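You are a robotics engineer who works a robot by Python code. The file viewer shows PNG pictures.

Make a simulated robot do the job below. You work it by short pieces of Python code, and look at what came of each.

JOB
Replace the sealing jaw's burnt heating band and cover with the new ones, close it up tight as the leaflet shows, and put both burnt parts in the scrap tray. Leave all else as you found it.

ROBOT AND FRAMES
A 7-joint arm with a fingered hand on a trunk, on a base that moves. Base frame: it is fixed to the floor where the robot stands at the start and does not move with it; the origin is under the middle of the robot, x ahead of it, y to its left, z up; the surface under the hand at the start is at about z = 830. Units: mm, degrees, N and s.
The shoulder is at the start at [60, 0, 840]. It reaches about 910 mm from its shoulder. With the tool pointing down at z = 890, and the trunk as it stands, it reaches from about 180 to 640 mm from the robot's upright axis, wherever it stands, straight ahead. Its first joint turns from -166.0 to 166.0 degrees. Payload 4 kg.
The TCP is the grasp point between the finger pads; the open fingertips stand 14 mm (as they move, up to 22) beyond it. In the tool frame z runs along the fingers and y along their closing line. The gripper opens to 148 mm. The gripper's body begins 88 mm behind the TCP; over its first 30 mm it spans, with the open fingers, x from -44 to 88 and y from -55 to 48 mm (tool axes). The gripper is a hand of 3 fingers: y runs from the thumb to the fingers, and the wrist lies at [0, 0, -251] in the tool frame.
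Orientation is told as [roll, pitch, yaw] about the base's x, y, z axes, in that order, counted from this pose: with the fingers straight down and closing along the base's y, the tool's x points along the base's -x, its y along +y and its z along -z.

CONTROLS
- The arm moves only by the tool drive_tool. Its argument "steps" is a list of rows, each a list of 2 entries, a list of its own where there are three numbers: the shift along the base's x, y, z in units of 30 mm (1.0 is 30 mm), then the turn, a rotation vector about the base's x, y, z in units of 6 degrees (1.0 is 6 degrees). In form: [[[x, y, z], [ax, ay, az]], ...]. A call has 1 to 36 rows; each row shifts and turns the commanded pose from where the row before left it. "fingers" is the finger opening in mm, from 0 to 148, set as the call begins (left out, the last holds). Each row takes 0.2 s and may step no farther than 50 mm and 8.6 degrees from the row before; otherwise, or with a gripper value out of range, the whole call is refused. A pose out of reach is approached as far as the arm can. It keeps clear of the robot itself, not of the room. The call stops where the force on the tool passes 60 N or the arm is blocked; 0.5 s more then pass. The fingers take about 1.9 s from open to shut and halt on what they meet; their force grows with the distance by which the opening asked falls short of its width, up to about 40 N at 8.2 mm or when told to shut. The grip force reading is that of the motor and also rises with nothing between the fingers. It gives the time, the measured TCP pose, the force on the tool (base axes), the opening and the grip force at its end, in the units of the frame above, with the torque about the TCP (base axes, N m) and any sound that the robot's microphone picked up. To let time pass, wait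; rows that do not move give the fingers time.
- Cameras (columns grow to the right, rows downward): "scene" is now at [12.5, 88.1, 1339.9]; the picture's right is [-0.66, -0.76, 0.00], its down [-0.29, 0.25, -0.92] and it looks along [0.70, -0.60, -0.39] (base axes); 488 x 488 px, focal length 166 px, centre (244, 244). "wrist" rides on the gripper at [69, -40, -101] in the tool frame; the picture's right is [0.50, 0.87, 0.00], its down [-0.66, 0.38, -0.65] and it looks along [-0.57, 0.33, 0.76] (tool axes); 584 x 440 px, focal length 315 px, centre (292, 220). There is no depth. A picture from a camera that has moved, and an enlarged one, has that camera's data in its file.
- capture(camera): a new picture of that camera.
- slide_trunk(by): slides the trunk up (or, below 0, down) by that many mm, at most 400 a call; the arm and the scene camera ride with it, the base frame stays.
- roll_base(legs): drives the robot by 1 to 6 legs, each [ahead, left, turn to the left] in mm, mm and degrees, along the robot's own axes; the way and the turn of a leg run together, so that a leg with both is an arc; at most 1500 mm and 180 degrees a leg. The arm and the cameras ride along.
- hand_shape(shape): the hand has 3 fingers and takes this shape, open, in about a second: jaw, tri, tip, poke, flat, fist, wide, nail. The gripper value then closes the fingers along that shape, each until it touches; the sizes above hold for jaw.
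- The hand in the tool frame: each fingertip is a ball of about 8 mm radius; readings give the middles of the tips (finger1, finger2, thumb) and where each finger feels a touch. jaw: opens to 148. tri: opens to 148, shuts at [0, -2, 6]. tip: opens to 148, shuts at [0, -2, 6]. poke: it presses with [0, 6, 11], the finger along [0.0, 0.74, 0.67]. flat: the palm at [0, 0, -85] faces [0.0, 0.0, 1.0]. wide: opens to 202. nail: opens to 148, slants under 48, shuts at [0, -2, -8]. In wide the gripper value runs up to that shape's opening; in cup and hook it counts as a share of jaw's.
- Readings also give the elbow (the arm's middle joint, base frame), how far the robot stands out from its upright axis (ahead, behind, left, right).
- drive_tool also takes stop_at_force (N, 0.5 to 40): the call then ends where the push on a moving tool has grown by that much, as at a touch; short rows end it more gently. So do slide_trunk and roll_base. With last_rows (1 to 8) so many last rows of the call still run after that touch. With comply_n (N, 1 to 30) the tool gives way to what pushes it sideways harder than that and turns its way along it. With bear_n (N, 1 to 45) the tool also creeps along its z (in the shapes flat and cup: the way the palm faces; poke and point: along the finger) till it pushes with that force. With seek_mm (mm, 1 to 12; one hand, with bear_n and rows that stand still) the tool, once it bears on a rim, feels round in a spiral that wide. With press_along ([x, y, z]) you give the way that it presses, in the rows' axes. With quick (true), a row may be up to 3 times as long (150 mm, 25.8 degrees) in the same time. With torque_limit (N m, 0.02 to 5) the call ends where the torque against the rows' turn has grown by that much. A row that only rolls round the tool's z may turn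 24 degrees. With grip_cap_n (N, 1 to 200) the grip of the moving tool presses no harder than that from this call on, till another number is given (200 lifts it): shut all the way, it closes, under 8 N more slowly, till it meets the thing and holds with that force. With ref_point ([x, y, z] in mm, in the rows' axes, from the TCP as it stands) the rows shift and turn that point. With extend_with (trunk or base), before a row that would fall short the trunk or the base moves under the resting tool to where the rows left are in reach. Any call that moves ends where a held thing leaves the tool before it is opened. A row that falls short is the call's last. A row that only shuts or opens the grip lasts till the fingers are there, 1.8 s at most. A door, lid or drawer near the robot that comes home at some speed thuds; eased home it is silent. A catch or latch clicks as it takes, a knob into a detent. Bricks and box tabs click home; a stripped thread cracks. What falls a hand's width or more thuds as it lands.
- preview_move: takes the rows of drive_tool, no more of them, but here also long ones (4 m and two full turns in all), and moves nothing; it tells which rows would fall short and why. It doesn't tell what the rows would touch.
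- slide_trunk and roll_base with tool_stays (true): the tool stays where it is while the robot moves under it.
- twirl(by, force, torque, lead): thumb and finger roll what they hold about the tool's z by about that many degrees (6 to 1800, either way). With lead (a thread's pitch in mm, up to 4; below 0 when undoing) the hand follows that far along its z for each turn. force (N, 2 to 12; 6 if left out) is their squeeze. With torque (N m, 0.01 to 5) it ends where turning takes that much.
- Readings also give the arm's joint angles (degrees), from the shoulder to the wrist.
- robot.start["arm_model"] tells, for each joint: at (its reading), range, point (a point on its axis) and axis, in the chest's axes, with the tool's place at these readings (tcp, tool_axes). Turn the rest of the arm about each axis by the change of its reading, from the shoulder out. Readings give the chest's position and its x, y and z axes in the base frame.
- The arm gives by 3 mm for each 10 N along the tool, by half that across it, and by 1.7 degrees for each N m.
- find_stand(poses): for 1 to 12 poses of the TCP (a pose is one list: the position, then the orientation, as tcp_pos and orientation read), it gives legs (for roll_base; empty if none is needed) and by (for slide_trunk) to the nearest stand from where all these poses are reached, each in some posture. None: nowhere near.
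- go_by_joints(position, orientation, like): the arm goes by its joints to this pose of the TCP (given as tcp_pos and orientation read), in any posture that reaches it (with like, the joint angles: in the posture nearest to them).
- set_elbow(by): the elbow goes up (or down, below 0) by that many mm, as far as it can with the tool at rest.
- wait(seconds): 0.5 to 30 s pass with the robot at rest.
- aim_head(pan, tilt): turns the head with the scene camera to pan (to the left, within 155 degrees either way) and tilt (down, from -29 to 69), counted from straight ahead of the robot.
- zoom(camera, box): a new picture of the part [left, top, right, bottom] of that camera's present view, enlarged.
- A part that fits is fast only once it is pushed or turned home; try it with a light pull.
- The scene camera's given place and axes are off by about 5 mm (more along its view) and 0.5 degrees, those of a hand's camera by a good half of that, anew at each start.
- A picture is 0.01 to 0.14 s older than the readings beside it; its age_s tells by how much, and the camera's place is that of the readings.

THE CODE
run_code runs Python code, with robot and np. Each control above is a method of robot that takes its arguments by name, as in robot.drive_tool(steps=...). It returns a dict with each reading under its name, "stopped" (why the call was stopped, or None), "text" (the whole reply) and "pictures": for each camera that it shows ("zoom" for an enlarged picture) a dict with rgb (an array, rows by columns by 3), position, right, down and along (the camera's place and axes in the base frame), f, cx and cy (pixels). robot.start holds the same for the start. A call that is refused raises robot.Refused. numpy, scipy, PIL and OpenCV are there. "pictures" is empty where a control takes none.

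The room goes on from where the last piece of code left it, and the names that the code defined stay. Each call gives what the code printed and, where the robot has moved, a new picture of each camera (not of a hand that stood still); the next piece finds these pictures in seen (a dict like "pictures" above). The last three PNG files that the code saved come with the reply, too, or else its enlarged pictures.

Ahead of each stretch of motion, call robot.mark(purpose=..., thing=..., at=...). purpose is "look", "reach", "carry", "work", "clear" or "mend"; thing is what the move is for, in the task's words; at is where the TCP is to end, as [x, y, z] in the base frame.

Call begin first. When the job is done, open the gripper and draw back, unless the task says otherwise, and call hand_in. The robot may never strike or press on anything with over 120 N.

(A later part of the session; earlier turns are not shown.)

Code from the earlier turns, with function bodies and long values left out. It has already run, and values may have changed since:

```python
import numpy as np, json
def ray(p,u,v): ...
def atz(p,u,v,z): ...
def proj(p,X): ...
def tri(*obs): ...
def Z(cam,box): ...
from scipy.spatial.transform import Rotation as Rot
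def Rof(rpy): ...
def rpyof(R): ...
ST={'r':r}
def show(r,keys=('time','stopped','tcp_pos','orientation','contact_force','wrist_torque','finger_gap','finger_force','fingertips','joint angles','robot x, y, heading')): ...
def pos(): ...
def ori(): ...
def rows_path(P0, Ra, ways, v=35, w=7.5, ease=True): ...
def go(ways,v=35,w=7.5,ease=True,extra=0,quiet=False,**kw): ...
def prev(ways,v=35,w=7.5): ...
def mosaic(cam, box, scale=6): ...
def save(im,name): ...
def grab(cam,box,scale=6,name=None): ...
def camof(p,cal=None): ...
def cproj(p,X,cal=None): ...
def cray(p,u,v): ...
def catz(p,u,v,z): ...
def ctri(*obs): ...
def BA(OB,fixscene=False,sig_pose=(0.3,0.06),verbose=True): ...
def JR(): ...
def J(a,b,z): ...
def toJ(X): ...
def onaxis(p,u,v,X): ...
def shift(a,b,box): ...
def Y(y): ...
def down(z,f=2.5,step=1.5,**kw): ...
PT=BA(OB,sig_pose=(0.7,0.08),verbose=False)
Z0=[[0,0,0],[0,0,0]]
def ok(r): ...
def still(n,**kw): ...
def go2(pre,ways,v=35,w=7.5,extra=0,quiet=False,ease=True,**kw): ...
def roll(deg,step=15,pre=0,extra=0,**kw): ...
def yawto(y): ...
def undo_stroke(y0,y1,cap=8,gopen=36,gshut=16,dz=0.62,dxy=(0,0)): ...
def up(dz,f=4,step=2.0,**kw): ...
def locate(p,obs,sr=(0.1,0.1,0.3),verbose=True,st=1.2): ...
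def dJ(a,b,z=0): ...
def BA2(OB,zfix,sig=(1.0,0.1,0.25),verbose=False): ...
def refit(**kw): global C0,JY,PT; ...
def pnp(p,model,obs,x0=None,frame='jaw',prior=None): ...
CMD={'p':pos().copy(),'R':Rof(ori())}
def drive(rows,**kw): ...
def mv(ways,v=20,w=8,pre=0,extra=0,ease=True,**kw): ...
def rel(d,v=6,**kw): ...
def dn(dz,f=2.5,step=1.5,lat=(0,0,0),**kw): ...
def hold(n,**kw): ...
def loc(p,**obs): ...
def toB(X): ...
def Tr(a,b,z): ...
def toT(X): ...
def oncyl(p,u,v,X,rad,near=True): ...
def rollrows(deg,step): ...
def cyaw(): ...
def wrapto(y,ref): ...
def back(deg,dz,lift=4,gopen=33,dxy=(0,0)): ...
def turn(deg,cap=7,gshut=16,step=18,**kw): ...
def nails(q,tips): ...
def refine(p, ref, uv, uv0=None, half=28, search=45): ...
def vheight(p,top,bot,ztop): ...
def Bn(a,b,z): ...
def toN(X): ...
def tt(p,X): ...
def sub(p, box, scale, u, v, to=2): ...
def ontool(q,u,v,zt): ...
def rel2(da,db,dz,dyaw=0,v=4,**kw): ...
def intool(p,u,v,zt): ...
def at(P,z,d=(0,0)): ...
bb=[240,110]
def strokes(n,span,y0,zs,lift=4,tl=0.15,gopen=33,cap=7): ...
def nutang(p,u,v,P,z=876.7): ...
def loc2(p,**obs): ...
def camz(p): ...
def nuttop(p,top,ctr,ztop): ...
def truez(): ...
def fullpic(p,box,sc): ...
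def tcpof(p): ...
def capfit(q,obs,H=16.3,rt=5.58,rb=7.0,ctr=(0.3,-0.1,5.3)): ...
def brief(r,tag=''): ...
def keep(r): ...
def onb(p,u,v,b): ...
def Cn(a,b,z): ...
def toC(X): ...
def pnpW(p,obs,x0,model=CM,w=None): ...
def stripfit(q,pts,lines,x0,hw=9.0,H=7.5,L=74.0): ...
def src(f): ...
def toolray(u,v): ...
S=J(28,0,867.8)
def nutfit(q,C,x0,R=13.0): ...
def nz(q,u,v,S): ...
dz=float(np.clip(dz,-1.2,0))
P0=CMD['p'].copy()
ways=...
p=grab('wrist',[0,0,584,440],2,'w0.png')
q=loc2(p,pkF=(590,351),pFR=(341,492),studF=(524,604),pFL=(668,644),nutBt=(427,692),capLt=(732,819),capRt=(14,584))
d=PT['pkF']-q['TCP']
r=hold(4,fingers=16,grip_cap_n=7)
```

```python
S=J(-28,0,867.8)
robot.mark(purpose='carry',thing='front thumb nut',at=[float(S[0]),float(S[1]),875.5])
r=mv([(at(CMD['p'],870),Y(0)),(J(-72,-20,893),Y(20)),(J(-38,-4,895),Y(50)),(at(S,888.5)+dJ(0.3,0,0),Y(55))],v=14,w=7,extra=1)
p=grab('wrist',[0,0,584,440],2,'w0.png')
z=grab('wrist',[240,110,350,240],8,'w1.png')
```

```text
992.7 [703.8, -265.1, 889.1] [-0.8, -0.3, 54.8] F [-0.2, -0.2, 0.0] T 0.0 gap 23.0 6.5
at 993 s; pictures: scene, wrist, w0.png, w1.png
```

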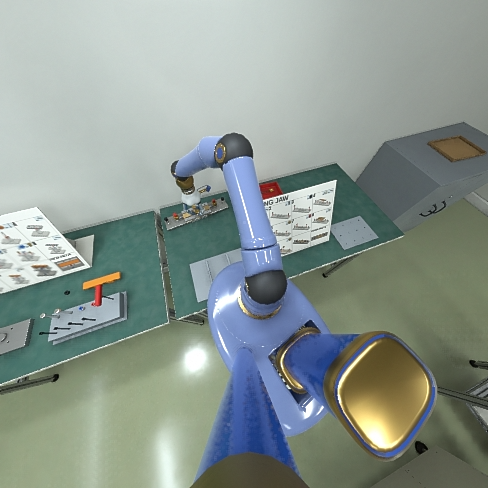

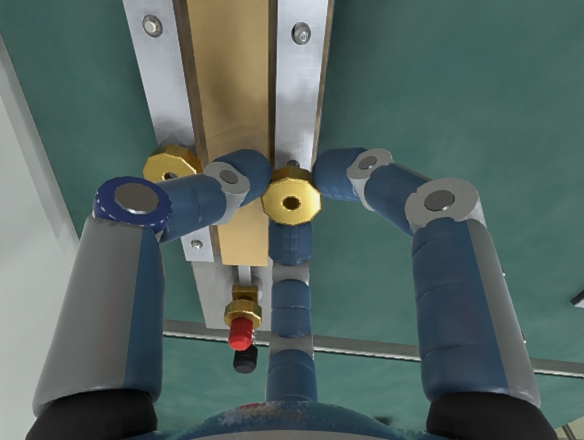

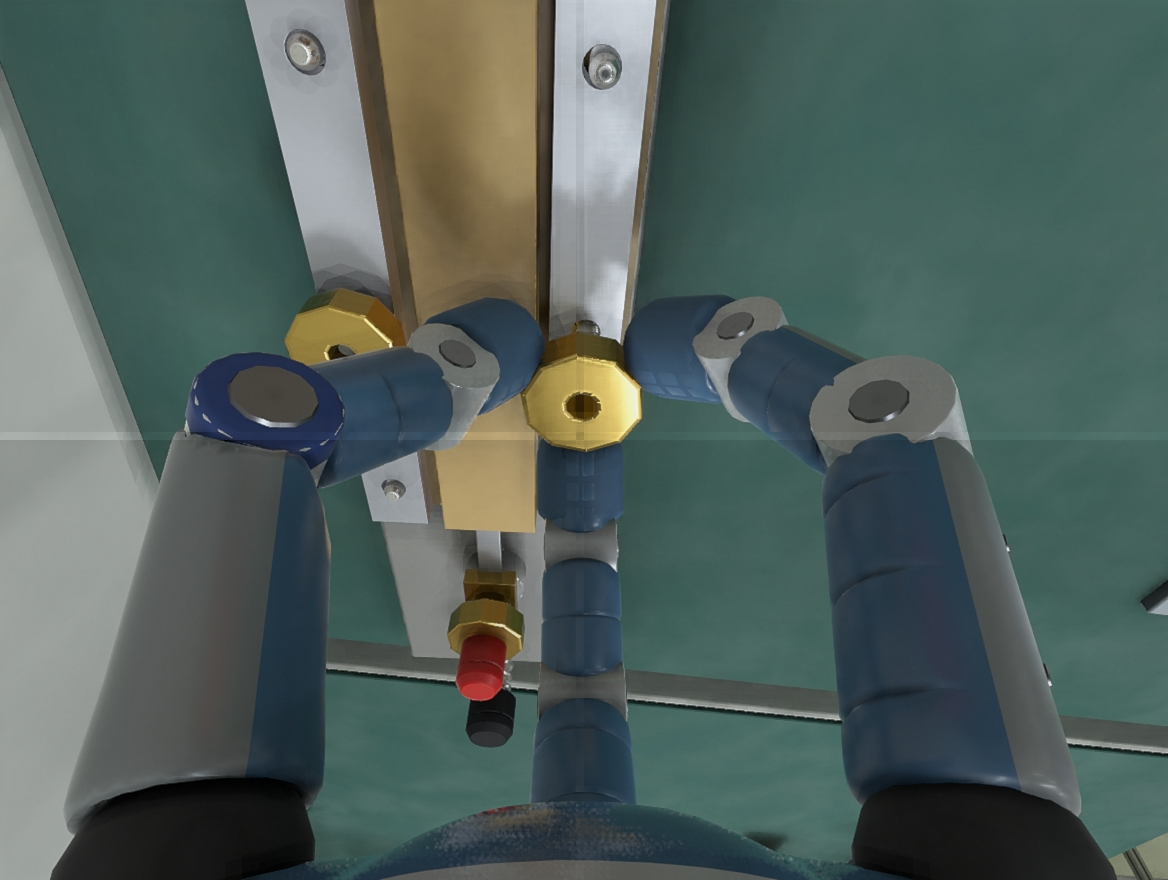

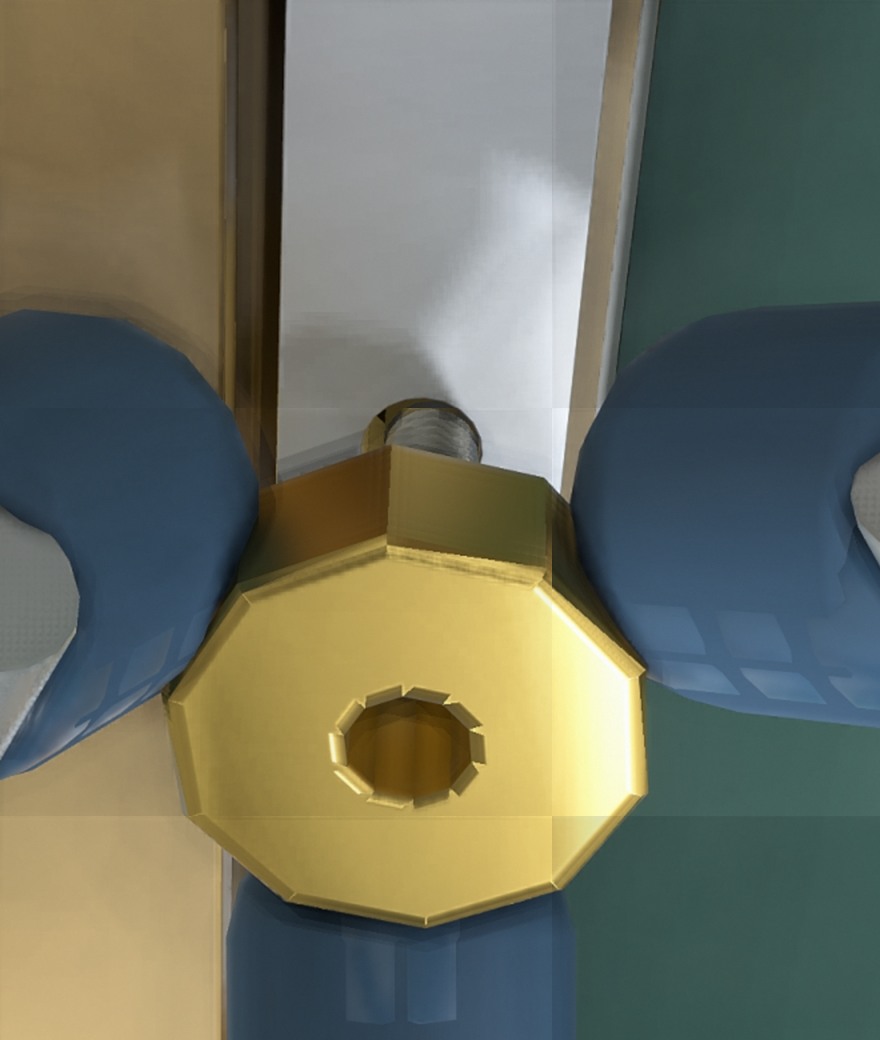

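```python
q=loc2(p,pBR=(301,55),pFR=(606,73),pBL=(392,492),capLt=(479,690),blkL=(489,738))
N=ontool(q,*sub(0,bb,8,408,747),-0.7)
print('nut top',toJ(N),'tool',(N-q['TCP'])@q['R'])
B=catz(q,*sub(0,bb,8,433,450),855.3);print('stud base',toJ(B))
print(toJ(PT['studF']))
C=[(387,543),(545,577),(641,670),(642,797),(556,887),(426,923),(291,901),(190,817),(171,701),(243,595)]
x=nutfit(q,C,N)
Rm=Rot.from_euler('xy',x[3:5],degrees=True).as_matrix();ax=Rm[:,2]*np.sign(Rm[2,2]);print('bottom',toJ(x[:3]-16.3*ax))
print(CMD['p'],toJ(CMD['p']),toJ(pos()))
```

```text
res [[-0.3, -1.1], [-0.3, 0.2], [1.2, 3.3], [-0.1, -0.7], [-0.6, -1.3]] tcp(jaw) [-27.1  -1.9 888. ] rpy [-0.8 -0.3 54.9] true-cmd [ 0.6 -1.9 -0.5]
nut top [-26.9  -2.5 888.7] tool [ 0.4 -0.4 -0.7]
stud base [-28.   -0.1 855.3]
[-27.9  -0.1 867.8]
nut [-27.   -2.5 888.7] tilt [179.4  -0.5] R -12.63 rms 0.49
bottom [-26.8  -2.6 872.4]
[ 703.8 -263.5  888.5] [-27.7   0.  888.5] [-27.4  -1.6 889.1]
at 993 s; pictures: none, as the robot has not moved
```

```python
r=rel2(-1.3,1.8,-2.8,v=3,extra=1)
p=grab('wrist',[0,0,584,440],2,'w0.png')
z=grab('wrist',[240,110,350,240],8,'w1.png')
```

```text
993.3 [703.8, -264.2, 886.3] [-0.8, -0.3, 54.7] F [-0.5, -0.4, 0.0] T 0.02 gap 23.1 6.5
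at 993 s; pictures: scene, wrist, w0.png, w1.png
```

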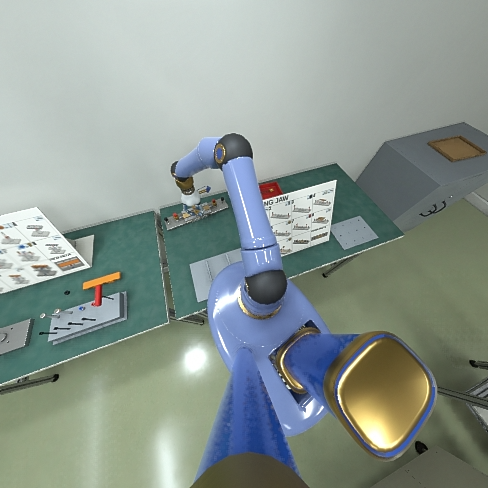

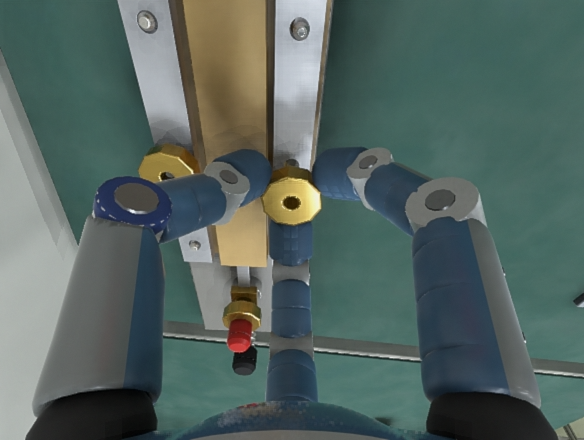

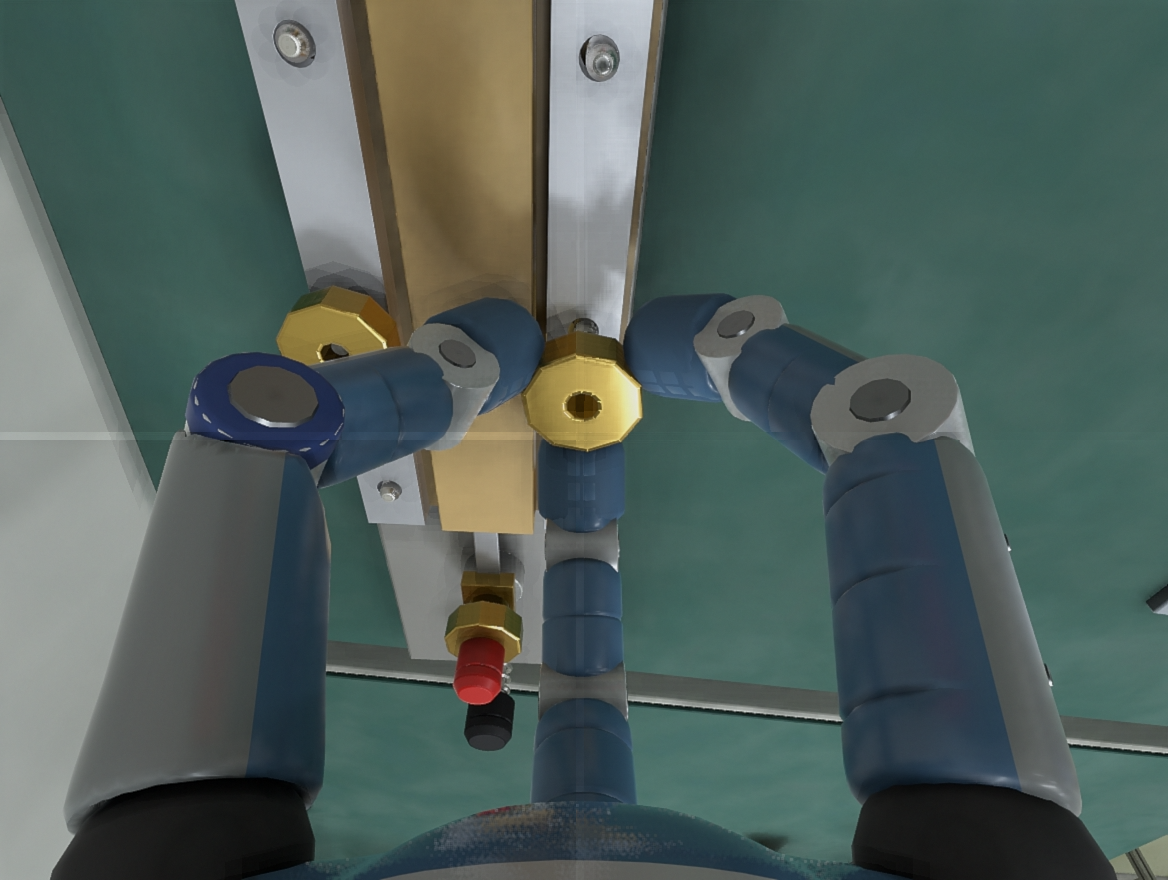

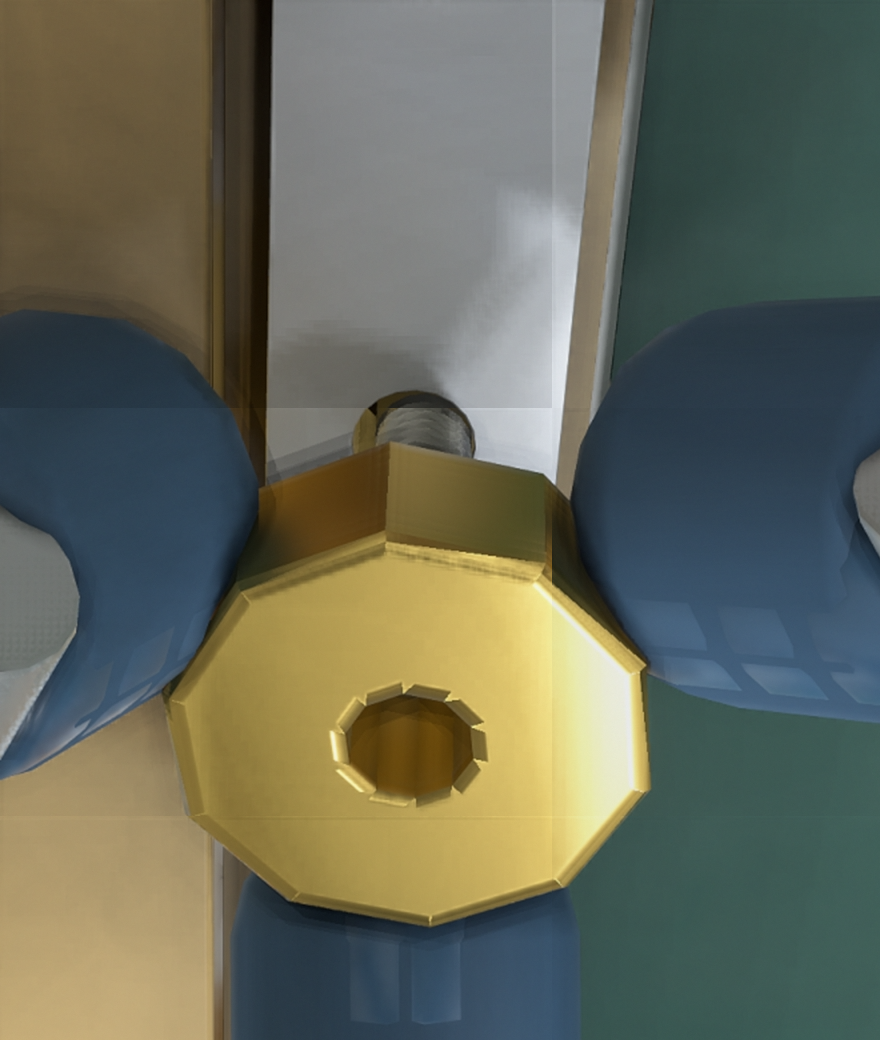

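```python
q=loc2(p,pBR=(290,47),pFR=(603,64),pBL=(388,494),capLt=(477,694),blkL=(487,742))
N=ontool(q,*sub(0,bb,8,410,744),-0.7)
print('nut top',toJ(N),'tool',(N-q['TCP'])@q['R'])
B=catz(q,*sub(0,bb,8,425,443),855.3);print('stud base',toJ(B))
```

```text
res [[0.0, -1.4], [-0.6, 0.6], [1.0, 2.8], [-0.6, -0.7], [-0.3, -1.4]] tcp(jaw) [-27.5  -0.2 885.9] rpy [-0.8 -0.3 54.6] true-cmd [ 1.5 -2.   0.2]
nut top [-27.6  -1.  886.6] tool [ 0.7 -0.3 -0.7]
stud base [-28.1  -0.2 855.3]
at 993 s; pictures: none, as the robot has not moved
```

```python
r=dn(12.5,f=3,step=1.6,lat=dJ(-0.4,0.7,0))
print(truez(),CMD['p'])
p=grab('wrist',[0,0,584,440],2,'w0.png')
z=grab('wrist',[240,110,350,240],8,'w1.png')
```

```text
time: 995.8
tcp_pos: [703.0, -261.1, 875.2]
orientation: [-0.8, -0.3, 54.8]
contact_force: [1.1, -0.4, 1.4]
wrist_torque: [-0.03, -0.01, 0.03]
finger_gap: 20.3
finger_force: 5.6
fingertips: [[14.8, 6.7, 4.7], [-14.4, 5.9, 4.8], [-0.6, -16.5, 4.8]]
touch: [[11.6, 5.3, 4.2], [-10.6, 5.0, 4.4], [-0.5, -13.0, 5.6]]
joint angles: [21.9, 55.1, 34.3, 84.9, -36.9, 50.9, -120.3]
joints allow a turn about the tool's z of: [350.0, -60.0]
robot x, y, heading: [102.9, -263.3, 0.1]
stopped in row 9: the force on the tool changed by as much as was asked; the commanded pose now lies on the row's line, as far along as the tool got
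874.8 [ 702.4 -260.8  875.2]
at 996 s; pictures: scene, wrist, w0.png, w1.png
```

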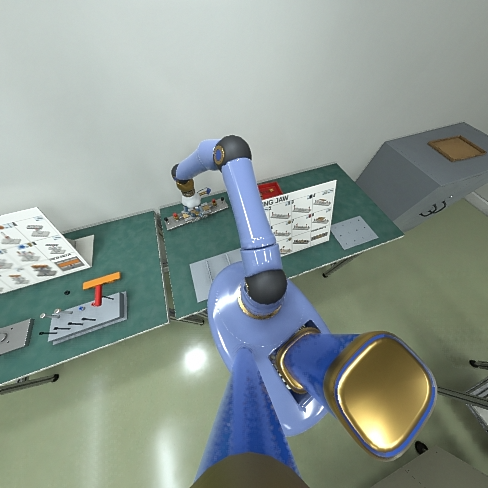

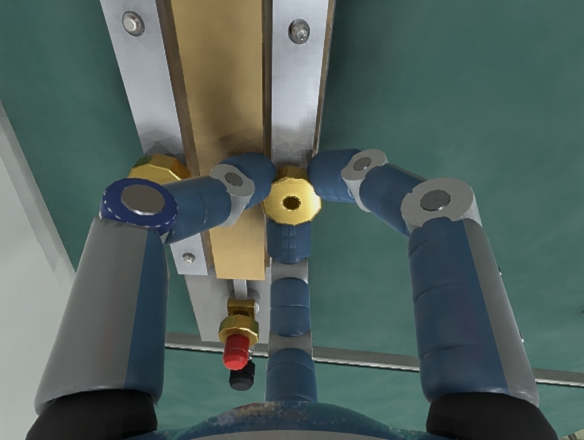

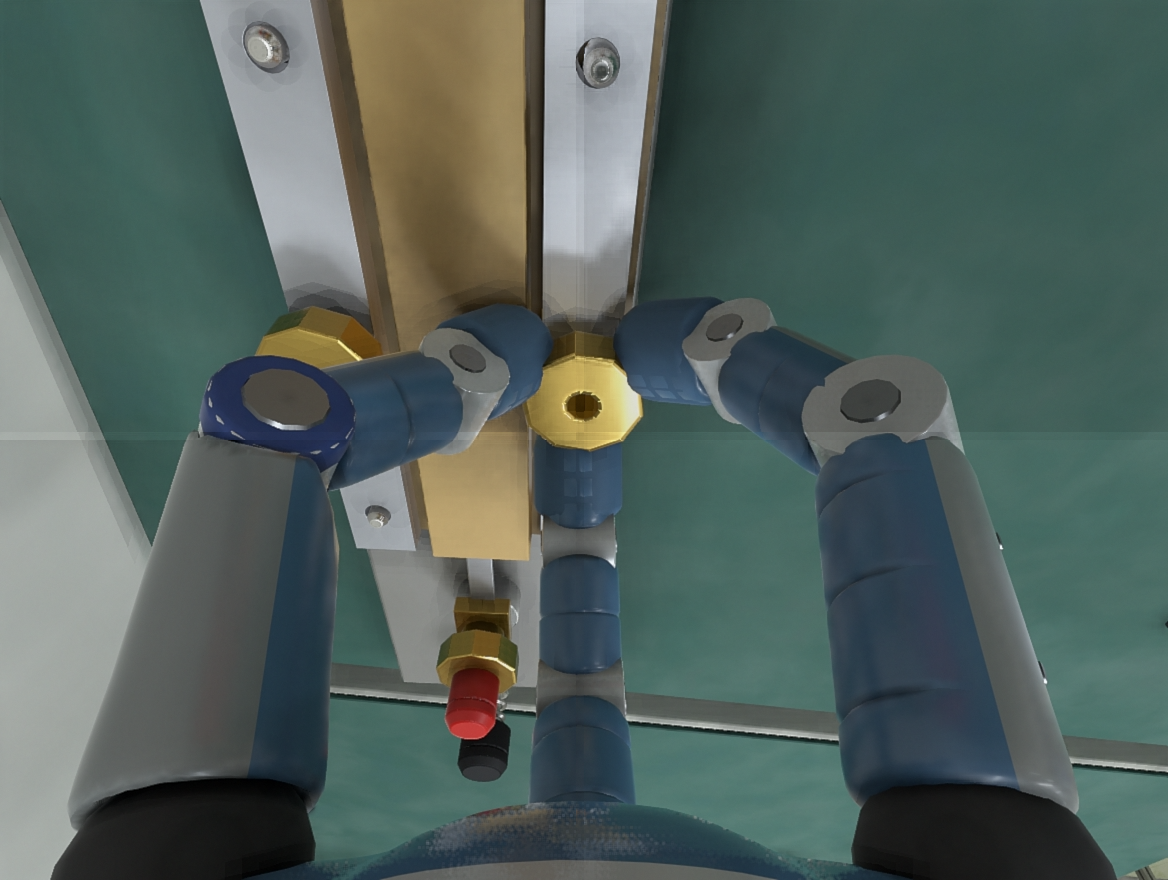

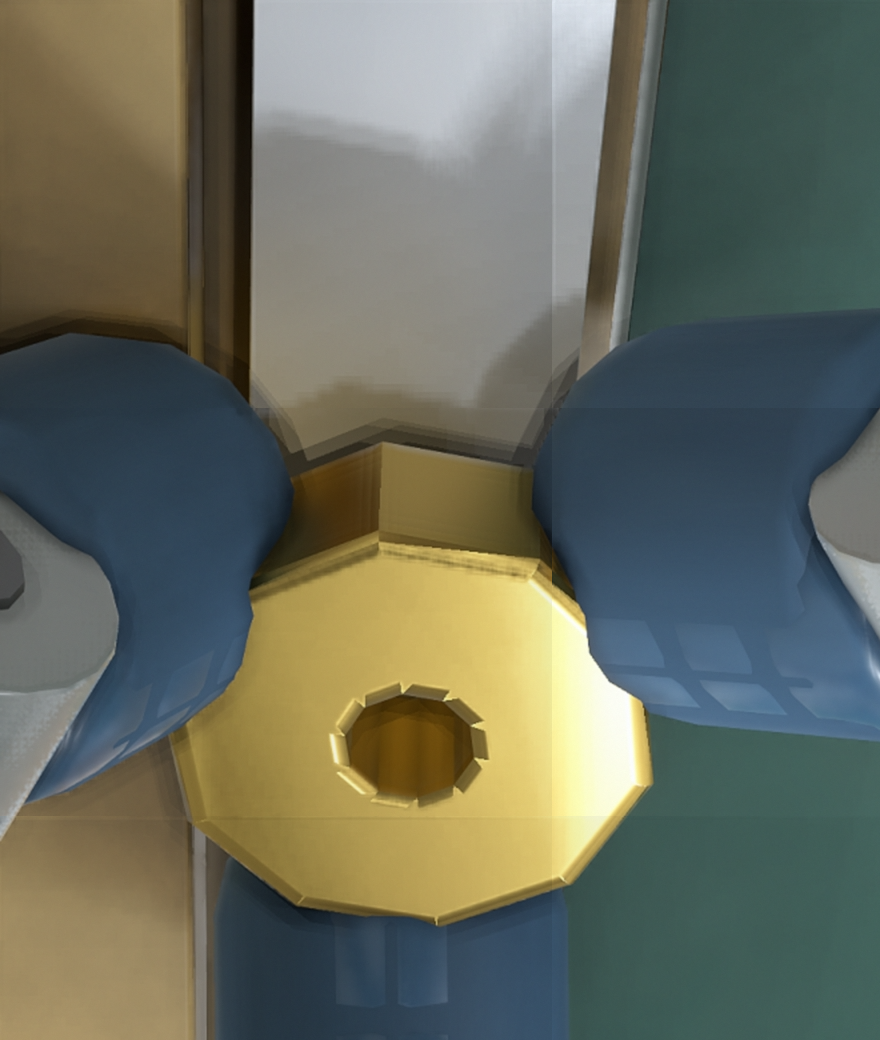

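```python
q=loc2(p,pBR=(260,49),pFR=(602,69),pBL=(376,518),capLt=(469,727),blkL=(481,773))
nz(q,410,744,PT['studF'])
print(toJ(CMD['p']),toJ(pos()),rpyof(CMD['R']))
```

```text
res [[0.8, -1.1], [-1.1, -0.1], [0.7, 3.6], [-0.3, 0.2], [-0.4, -2.1]] tcp(jaw) [-28.3   1.3 874.8] rpy [-0.8 -0.3 54.8] true-cmd [ 1.1 -1.2 -0.4]
nut top z 876.01, off axis 0.22
[-29.4   2.5 875.2] [-28.8   2.3 875.2] [ 0.  0. 55.]
at 996 s; pictures: none, as the robot has not moved
```

```python
robot.mark(purpose='work',thing='front thumb nut',at=[float(S[0]),float(S[1]),872.0])
rows=rollrows(-223,18)
sh=dJ(1.3,-2.4,-0.4)
for i in range(6): rows[i][0]=list(sh/6/30)
r=drive(rows,torque_limit=0.2);show(r)
print(truez())
p=grab('wrist',[0,0,584,440],2,'w0.png')
z=grab('wrist',[240,110,350,240],8,'w1.png')
```

```text
time: 999.0
tcp_pos: [701.9, -263.6, 872.9]
orientation: [-0.6, -0.3, -168.4]
contact_force: [-2.1, 1.6, -1.6]
wrist_torque: [0.02, 0.01, 0.02]
finger_gap: 21.5
finger_force: 6.4
fingertips: [[14.8, 6.7, 4.7], [-13.8, 5.5, 4.0], [-0.6, -16.5, 4.8]]
touch: [[10.7, 4.7, 5.1], [-10.9, 5.3, 4.0], [0.7, -12.2, 5.2]]
joint angles: [-9.9, 51.5, -16.1, 83.5, 17.9, 47.9, 65.8]
joints allow a turn about the tool's z of: [130.0, -280.0]
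robot x, y, heading: [102.9, -263.3, 0.1]
873.1
at 999 s; pictures: scene, wrist, w0.png, w1.png
```

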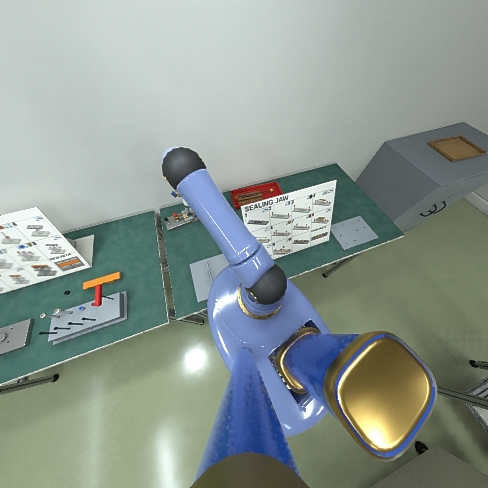

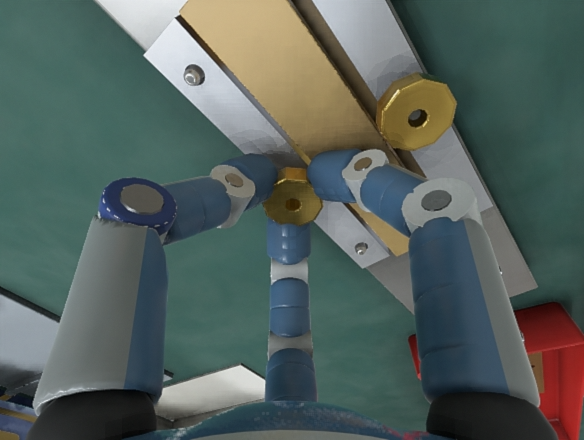

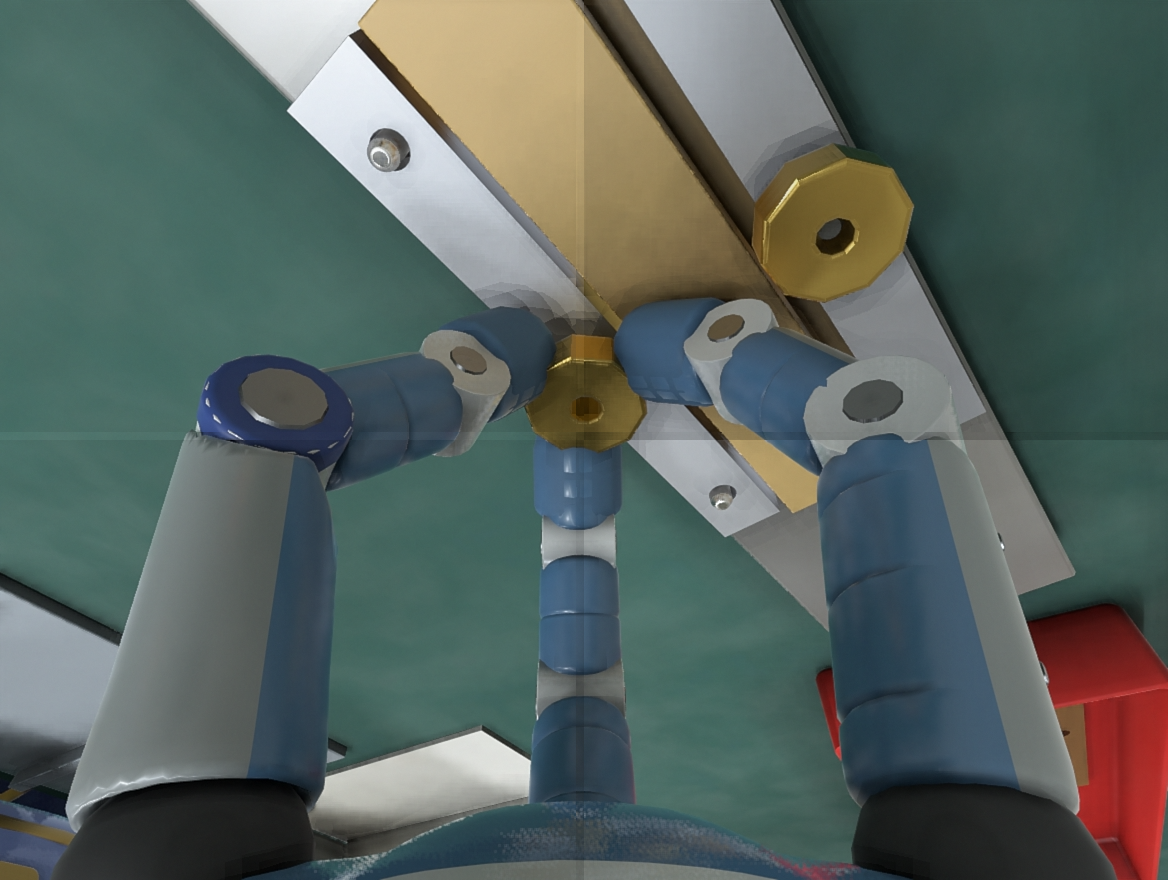

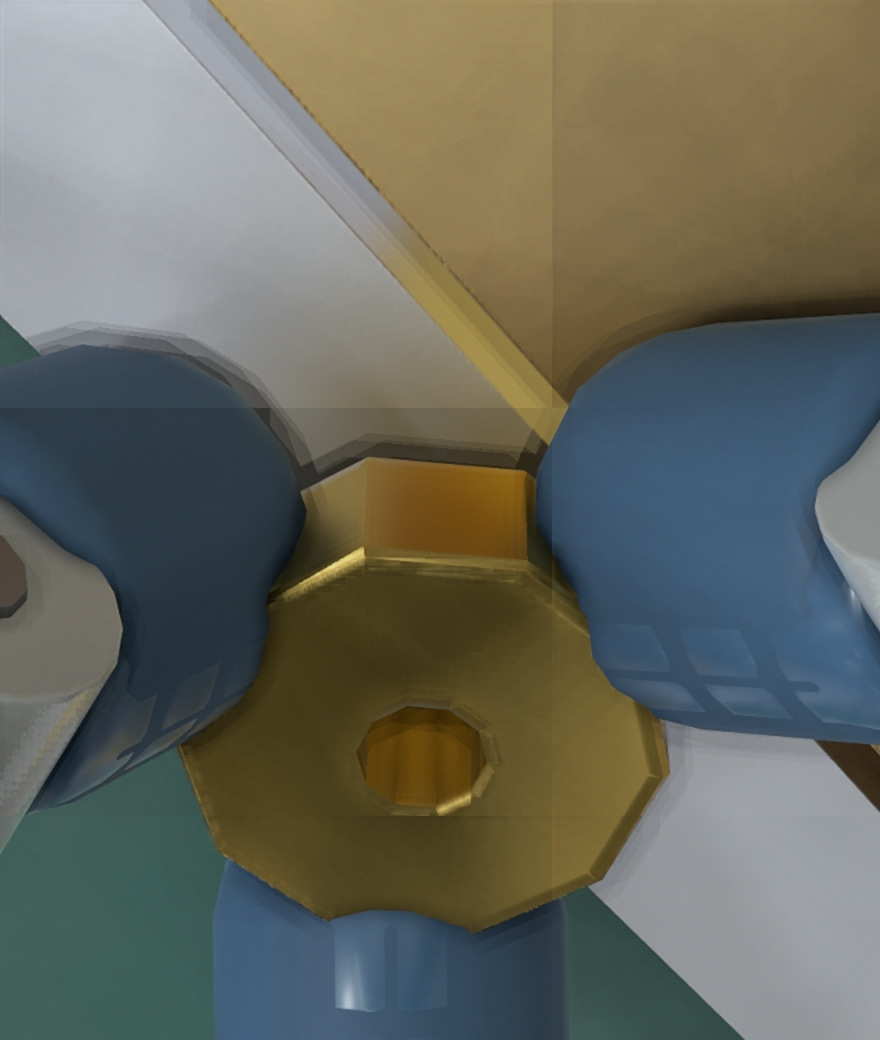

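```python
q=loc2(p,pFL=(381,158),nutBt=(835,236),pFR=(722,501),covFL=(358,25),covFR=(793,512))
nz(q,424,757,PT['studF'])
print(toJ(CMD['p']))
```

```text
res [[0.7, 2.4], [-1.1, 0.2], [0.4, 2.5], [-0.5, -2.0], [1.8, -3.0]] tcp(jaw) [-28.1  -0.3 874. ] rpy [  -0.6   -0.3 -167.9] true-cmd [ 0.  -0.4 -0.8]
nut top z 874.98, off axis 0.11
[-28.1   0.1 874.8]
at 999 s; pictures: none, as the robot has not moved
```

```python
r=strokes(5,223,55,[874.9,874.3,873.6,873.0,872.6])
show(r);print(truez())
p=grab('wrist',[0,0,584,440],2,'w0.png')
z=grab('wrist',[240,110,350,240],8,'w1.png')
```

```text
back 1003.2 [703.5, -264.2, 872.8] [-0.7, -0.1, 54.7] F [0.2, 0.4, -0.2] T -0.02 gap 31.7 0.1  
turn 1007.5 [703.3, -264.0, 873.7] [-0.9, 0.0, -168.6] F [2.0, 3.1, -0.2] T 0.05 gap 23.1 6.8  
back 1011.7 [701.7, -263.5, 872.8] [-0.5, 0.0, 55.0] F [-0.1, -0.6, -0.7] T -0.03 gap 33.4 0.1  
turn 1016.2 [704.8, -264.0, 873.1] [-0.8, 0.0, -168.5] F [2.4, 3.7, 0.3] T 0.01 gap 26.1 6.7  
back 1020.3 [702.7, -264.6, 873.4] [-0.8, -0.3, 55.0] F [-0.1, -1.3, 1.6] T -0.01 gap 32.8 0.1  
turn 1024.8 [706.1, -263.4, 872.3] [-0.7, 0.0, -168.7] F [4.3, 2.3, 0.2] T 0.04 gap 23.3 7.0  
back 1029.3 [703.3, -265.0, 872.7] [-0.5, -0.4, 55.0] F [0.2, -1.4, 4.6] T -0.06 gap 32.0 0.1  
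turn 1033.7 [704.4, -262.8, 872.0] [-0.7, 0.0, -168.2] F [3.2, 5.0, 0.8] T 0.05 gap 23.8 6.9  
back 1038.4 [704.1, -264.9, 872.7] [-0.9, -0.1, 54.7] F [-0.7, 0.5, 4.8] T 0.0 gap 32.2 0.0  
turn 1042.8 [704.4, -263.2, 872.7] [-0.7, 0.2, -168.3] F [2.2, 3.0, 1.6] T 0.08 gap 22.6 6.6  
time: 1042.8
tcp_pos: [704.4, -263.2, 872.7]
orientation: [-0.7, 0.2, -168.3]
contact_force: [2.2, 3.0, 1.6]
wrist_torque: [0.03, -0.08, 0.08]
finger_gap: 22.6
finger_force: 6.6
fingertips: [[14.9, 7.7, 6.1], [-16.7, 8.1, 5.2], [-0.4, -18.6, 5.1]]
touch: [[10.5, 9.4, 9.5], [-12.3, 4.6, 5.3], [-1.2, -11.9, 5.0]]
joint angles: [-11.1, 51.9, -18.0, 83.6, 20.2, 47.6, 64.2]
joints allow a turn about the tool's z of: [130.0, -280.0]
robot x, y, heading: [102.9, -263.3, 0.1]
872.0
at 1043 s; pictures: scene, wrist, w0.png, w1.png
```

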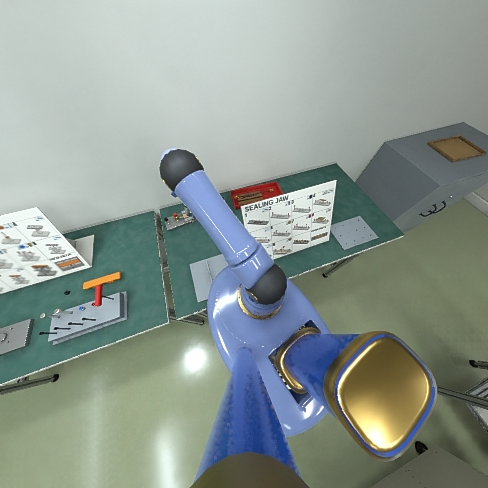

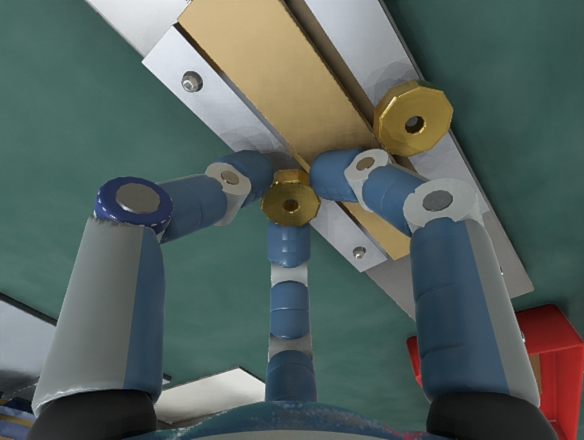

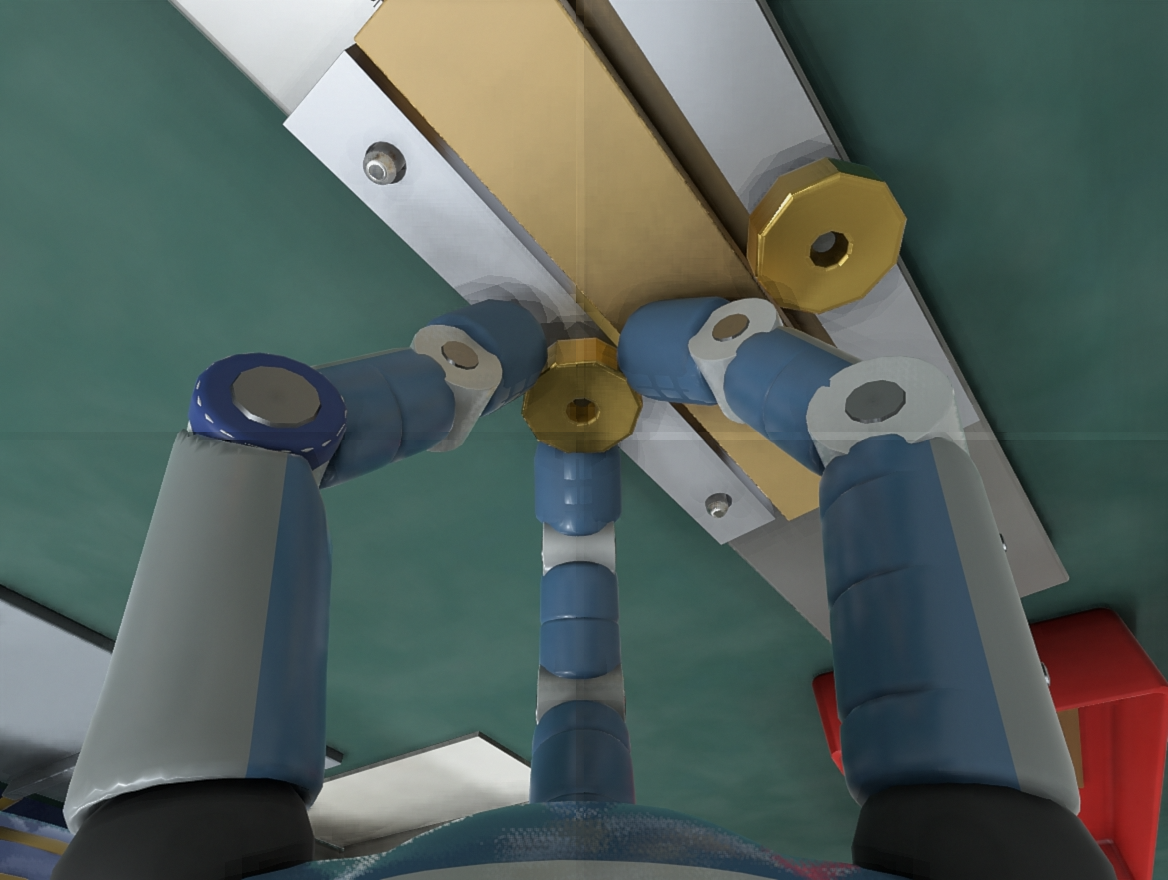

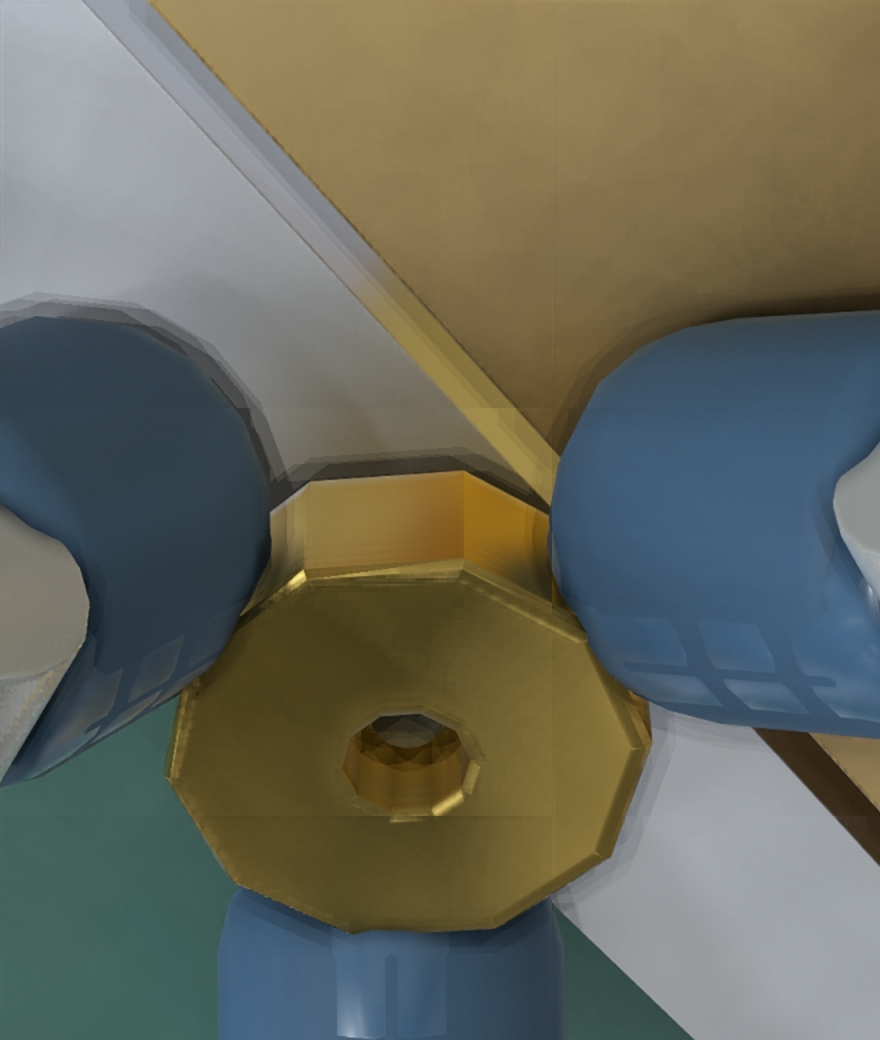

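```python
q=loc2(p,pFL=(377,171),nutBt=(829,248),pFR=(718,509),covFL=(353,39),covFR=(788,519))
nz(q,406,762,PT['studF'])
print(nuttop(q,sub(0,bb,8,407,716),sub(0,bb,8,406,762),867.8))
print(toJ(CMD['p']))
```

```text
res [[0.2, 1.7], [-1.5, 0.2], [0.2, 2.6], [-0.1, -1.9], [2.3, -2.2]] tcp(jaw) [-26.4   0.9 872.7] rpy [  -0.7    0.2 -167.9] true-cmd [1.7 0.8 0.1]
nut top z 871.96, off axis 0.18
871.87
[-28.1   0.1 872.6]
at 1043 s; pictures: none, as the robot has not moved
```

```python
r=strokes(1,223,55,[873.3])
show(r);print(truez())
p=grab('wrist',[0,0,584,440],2,'w0.png')
z=grab('wrist',[240,110,350,240],8,'w1.png')
```

```text
back 1047.4 [703.7, -263.5, 873.0] [-0.8, 0.1, 55.0] F [-0.4, 1.0, 1.9] T -0.01 gap 33.8 0.1  
turn 1052.0 [702.9, -264.6, 872.3] [-0.8, -0.3, -168.3] F [-2.1, -2.4, 0.8] T 0.14 gap 20.3 7.2  
time: 1052.0
tcp_pos: [702.9, -264.6, 872.3]
orientation: [-0.8, -0.3, -168.3]
contact_force: [-2.1, -2.4, 0.8]
wrist_torque: [-0.04, -0.02, 0.14]
finger_gap: 20.3
finger_force: 7.2
fingertips: [[12.7, 7.7, 3.4], [-10.1, 8.8, 3.9], [0.0, -15.5, 5.5]]
touch: [[10.0, 5.5, 3.9], [-7.7, 7.5, 3.8], [0.5, -13.9, 4.7]]
joint angles: [-11.3, 52.2, -18.4, 83.4, 20.3, 48.3, 64.1]
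joints allow a turn about the tool's z of: [130.0, -280.0]
robot x, y, heading: [102.8, -263.4, 0.1]
872.3
at 1052 s; pictures: scene, wrist, w0.png, w1.png
```

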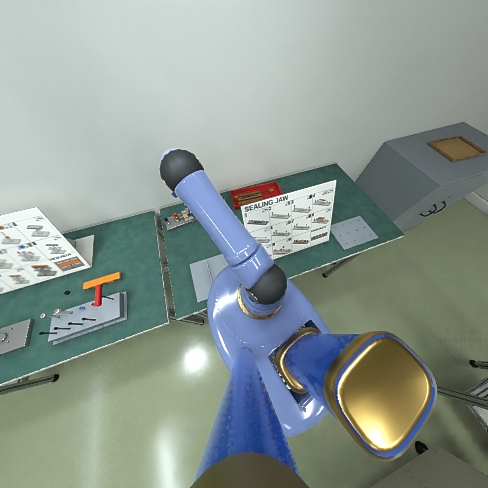

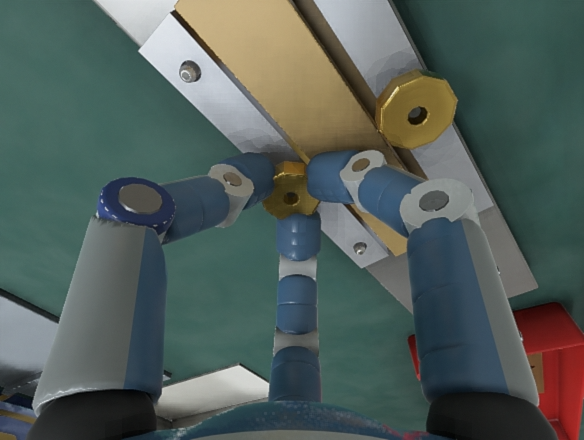

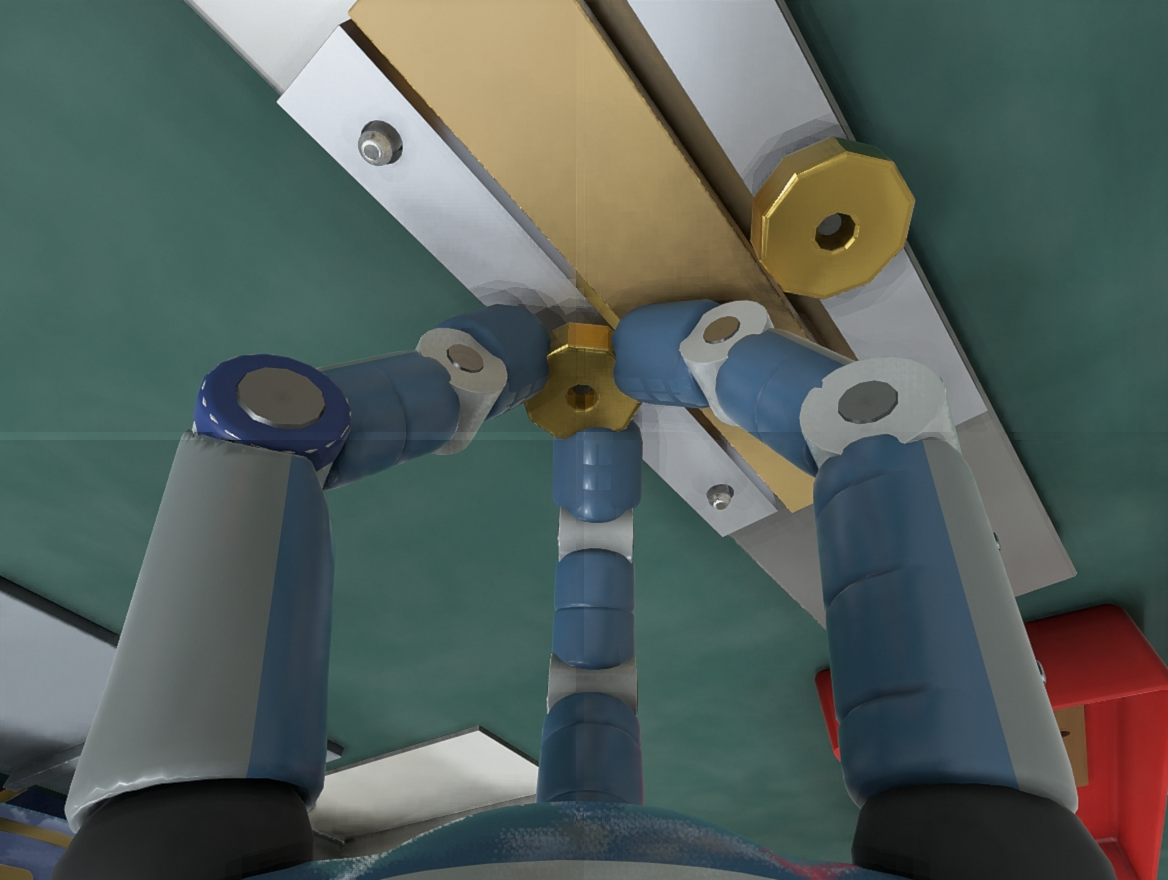

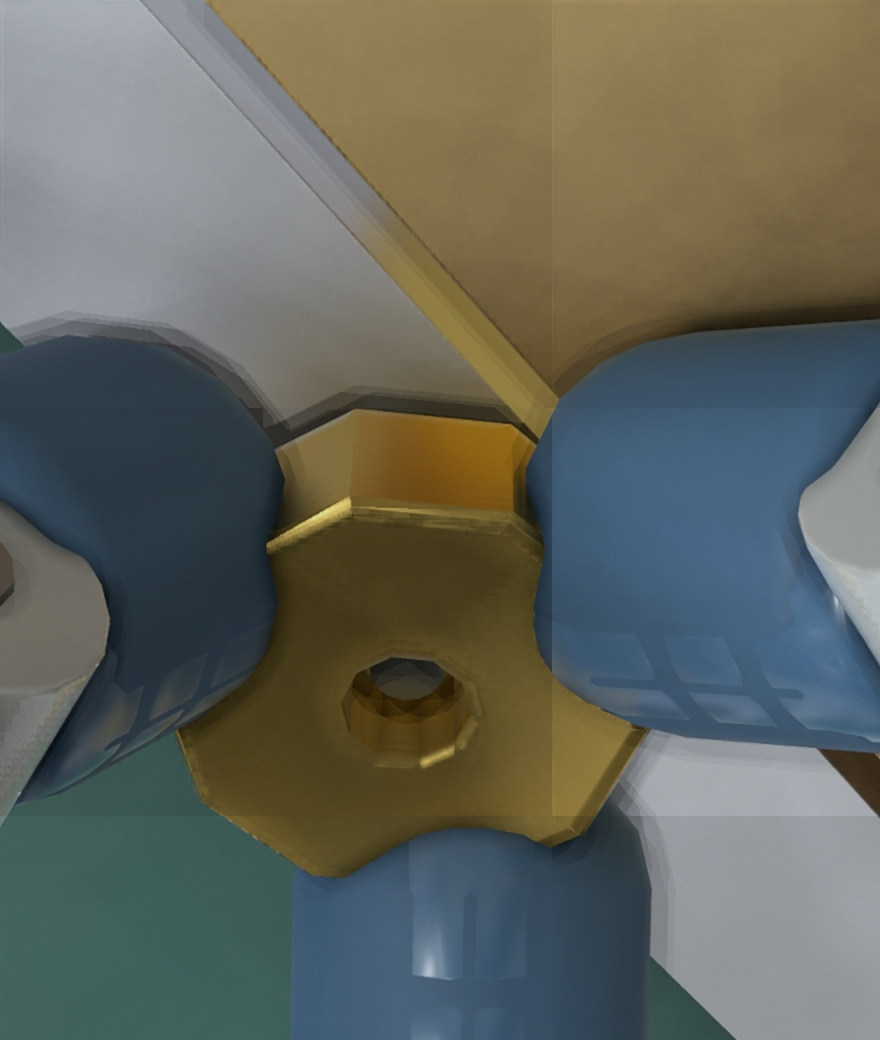

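```python
back(84,872.6-CMD['p'][2],lift=3,gopen=33)
print(truez(),ST['r']['contact_force'])
z=grab('wrist',[240,110,350,240],8,'w1.png')
p=grab('wrist',[0,0,584,440],2,'w0.png')
```

```text
back 1054.8 [703.7, -264.2, 873.3] [-0.4, -0.4, -84.0] F [1.2, -1.1, 6.3] T 0.01 gap 33.0 0.0  
872.9 [1.2, -1.1, 6.3]
at 1057 s; pictures: scene, wrist, w1.png, w0.png
```

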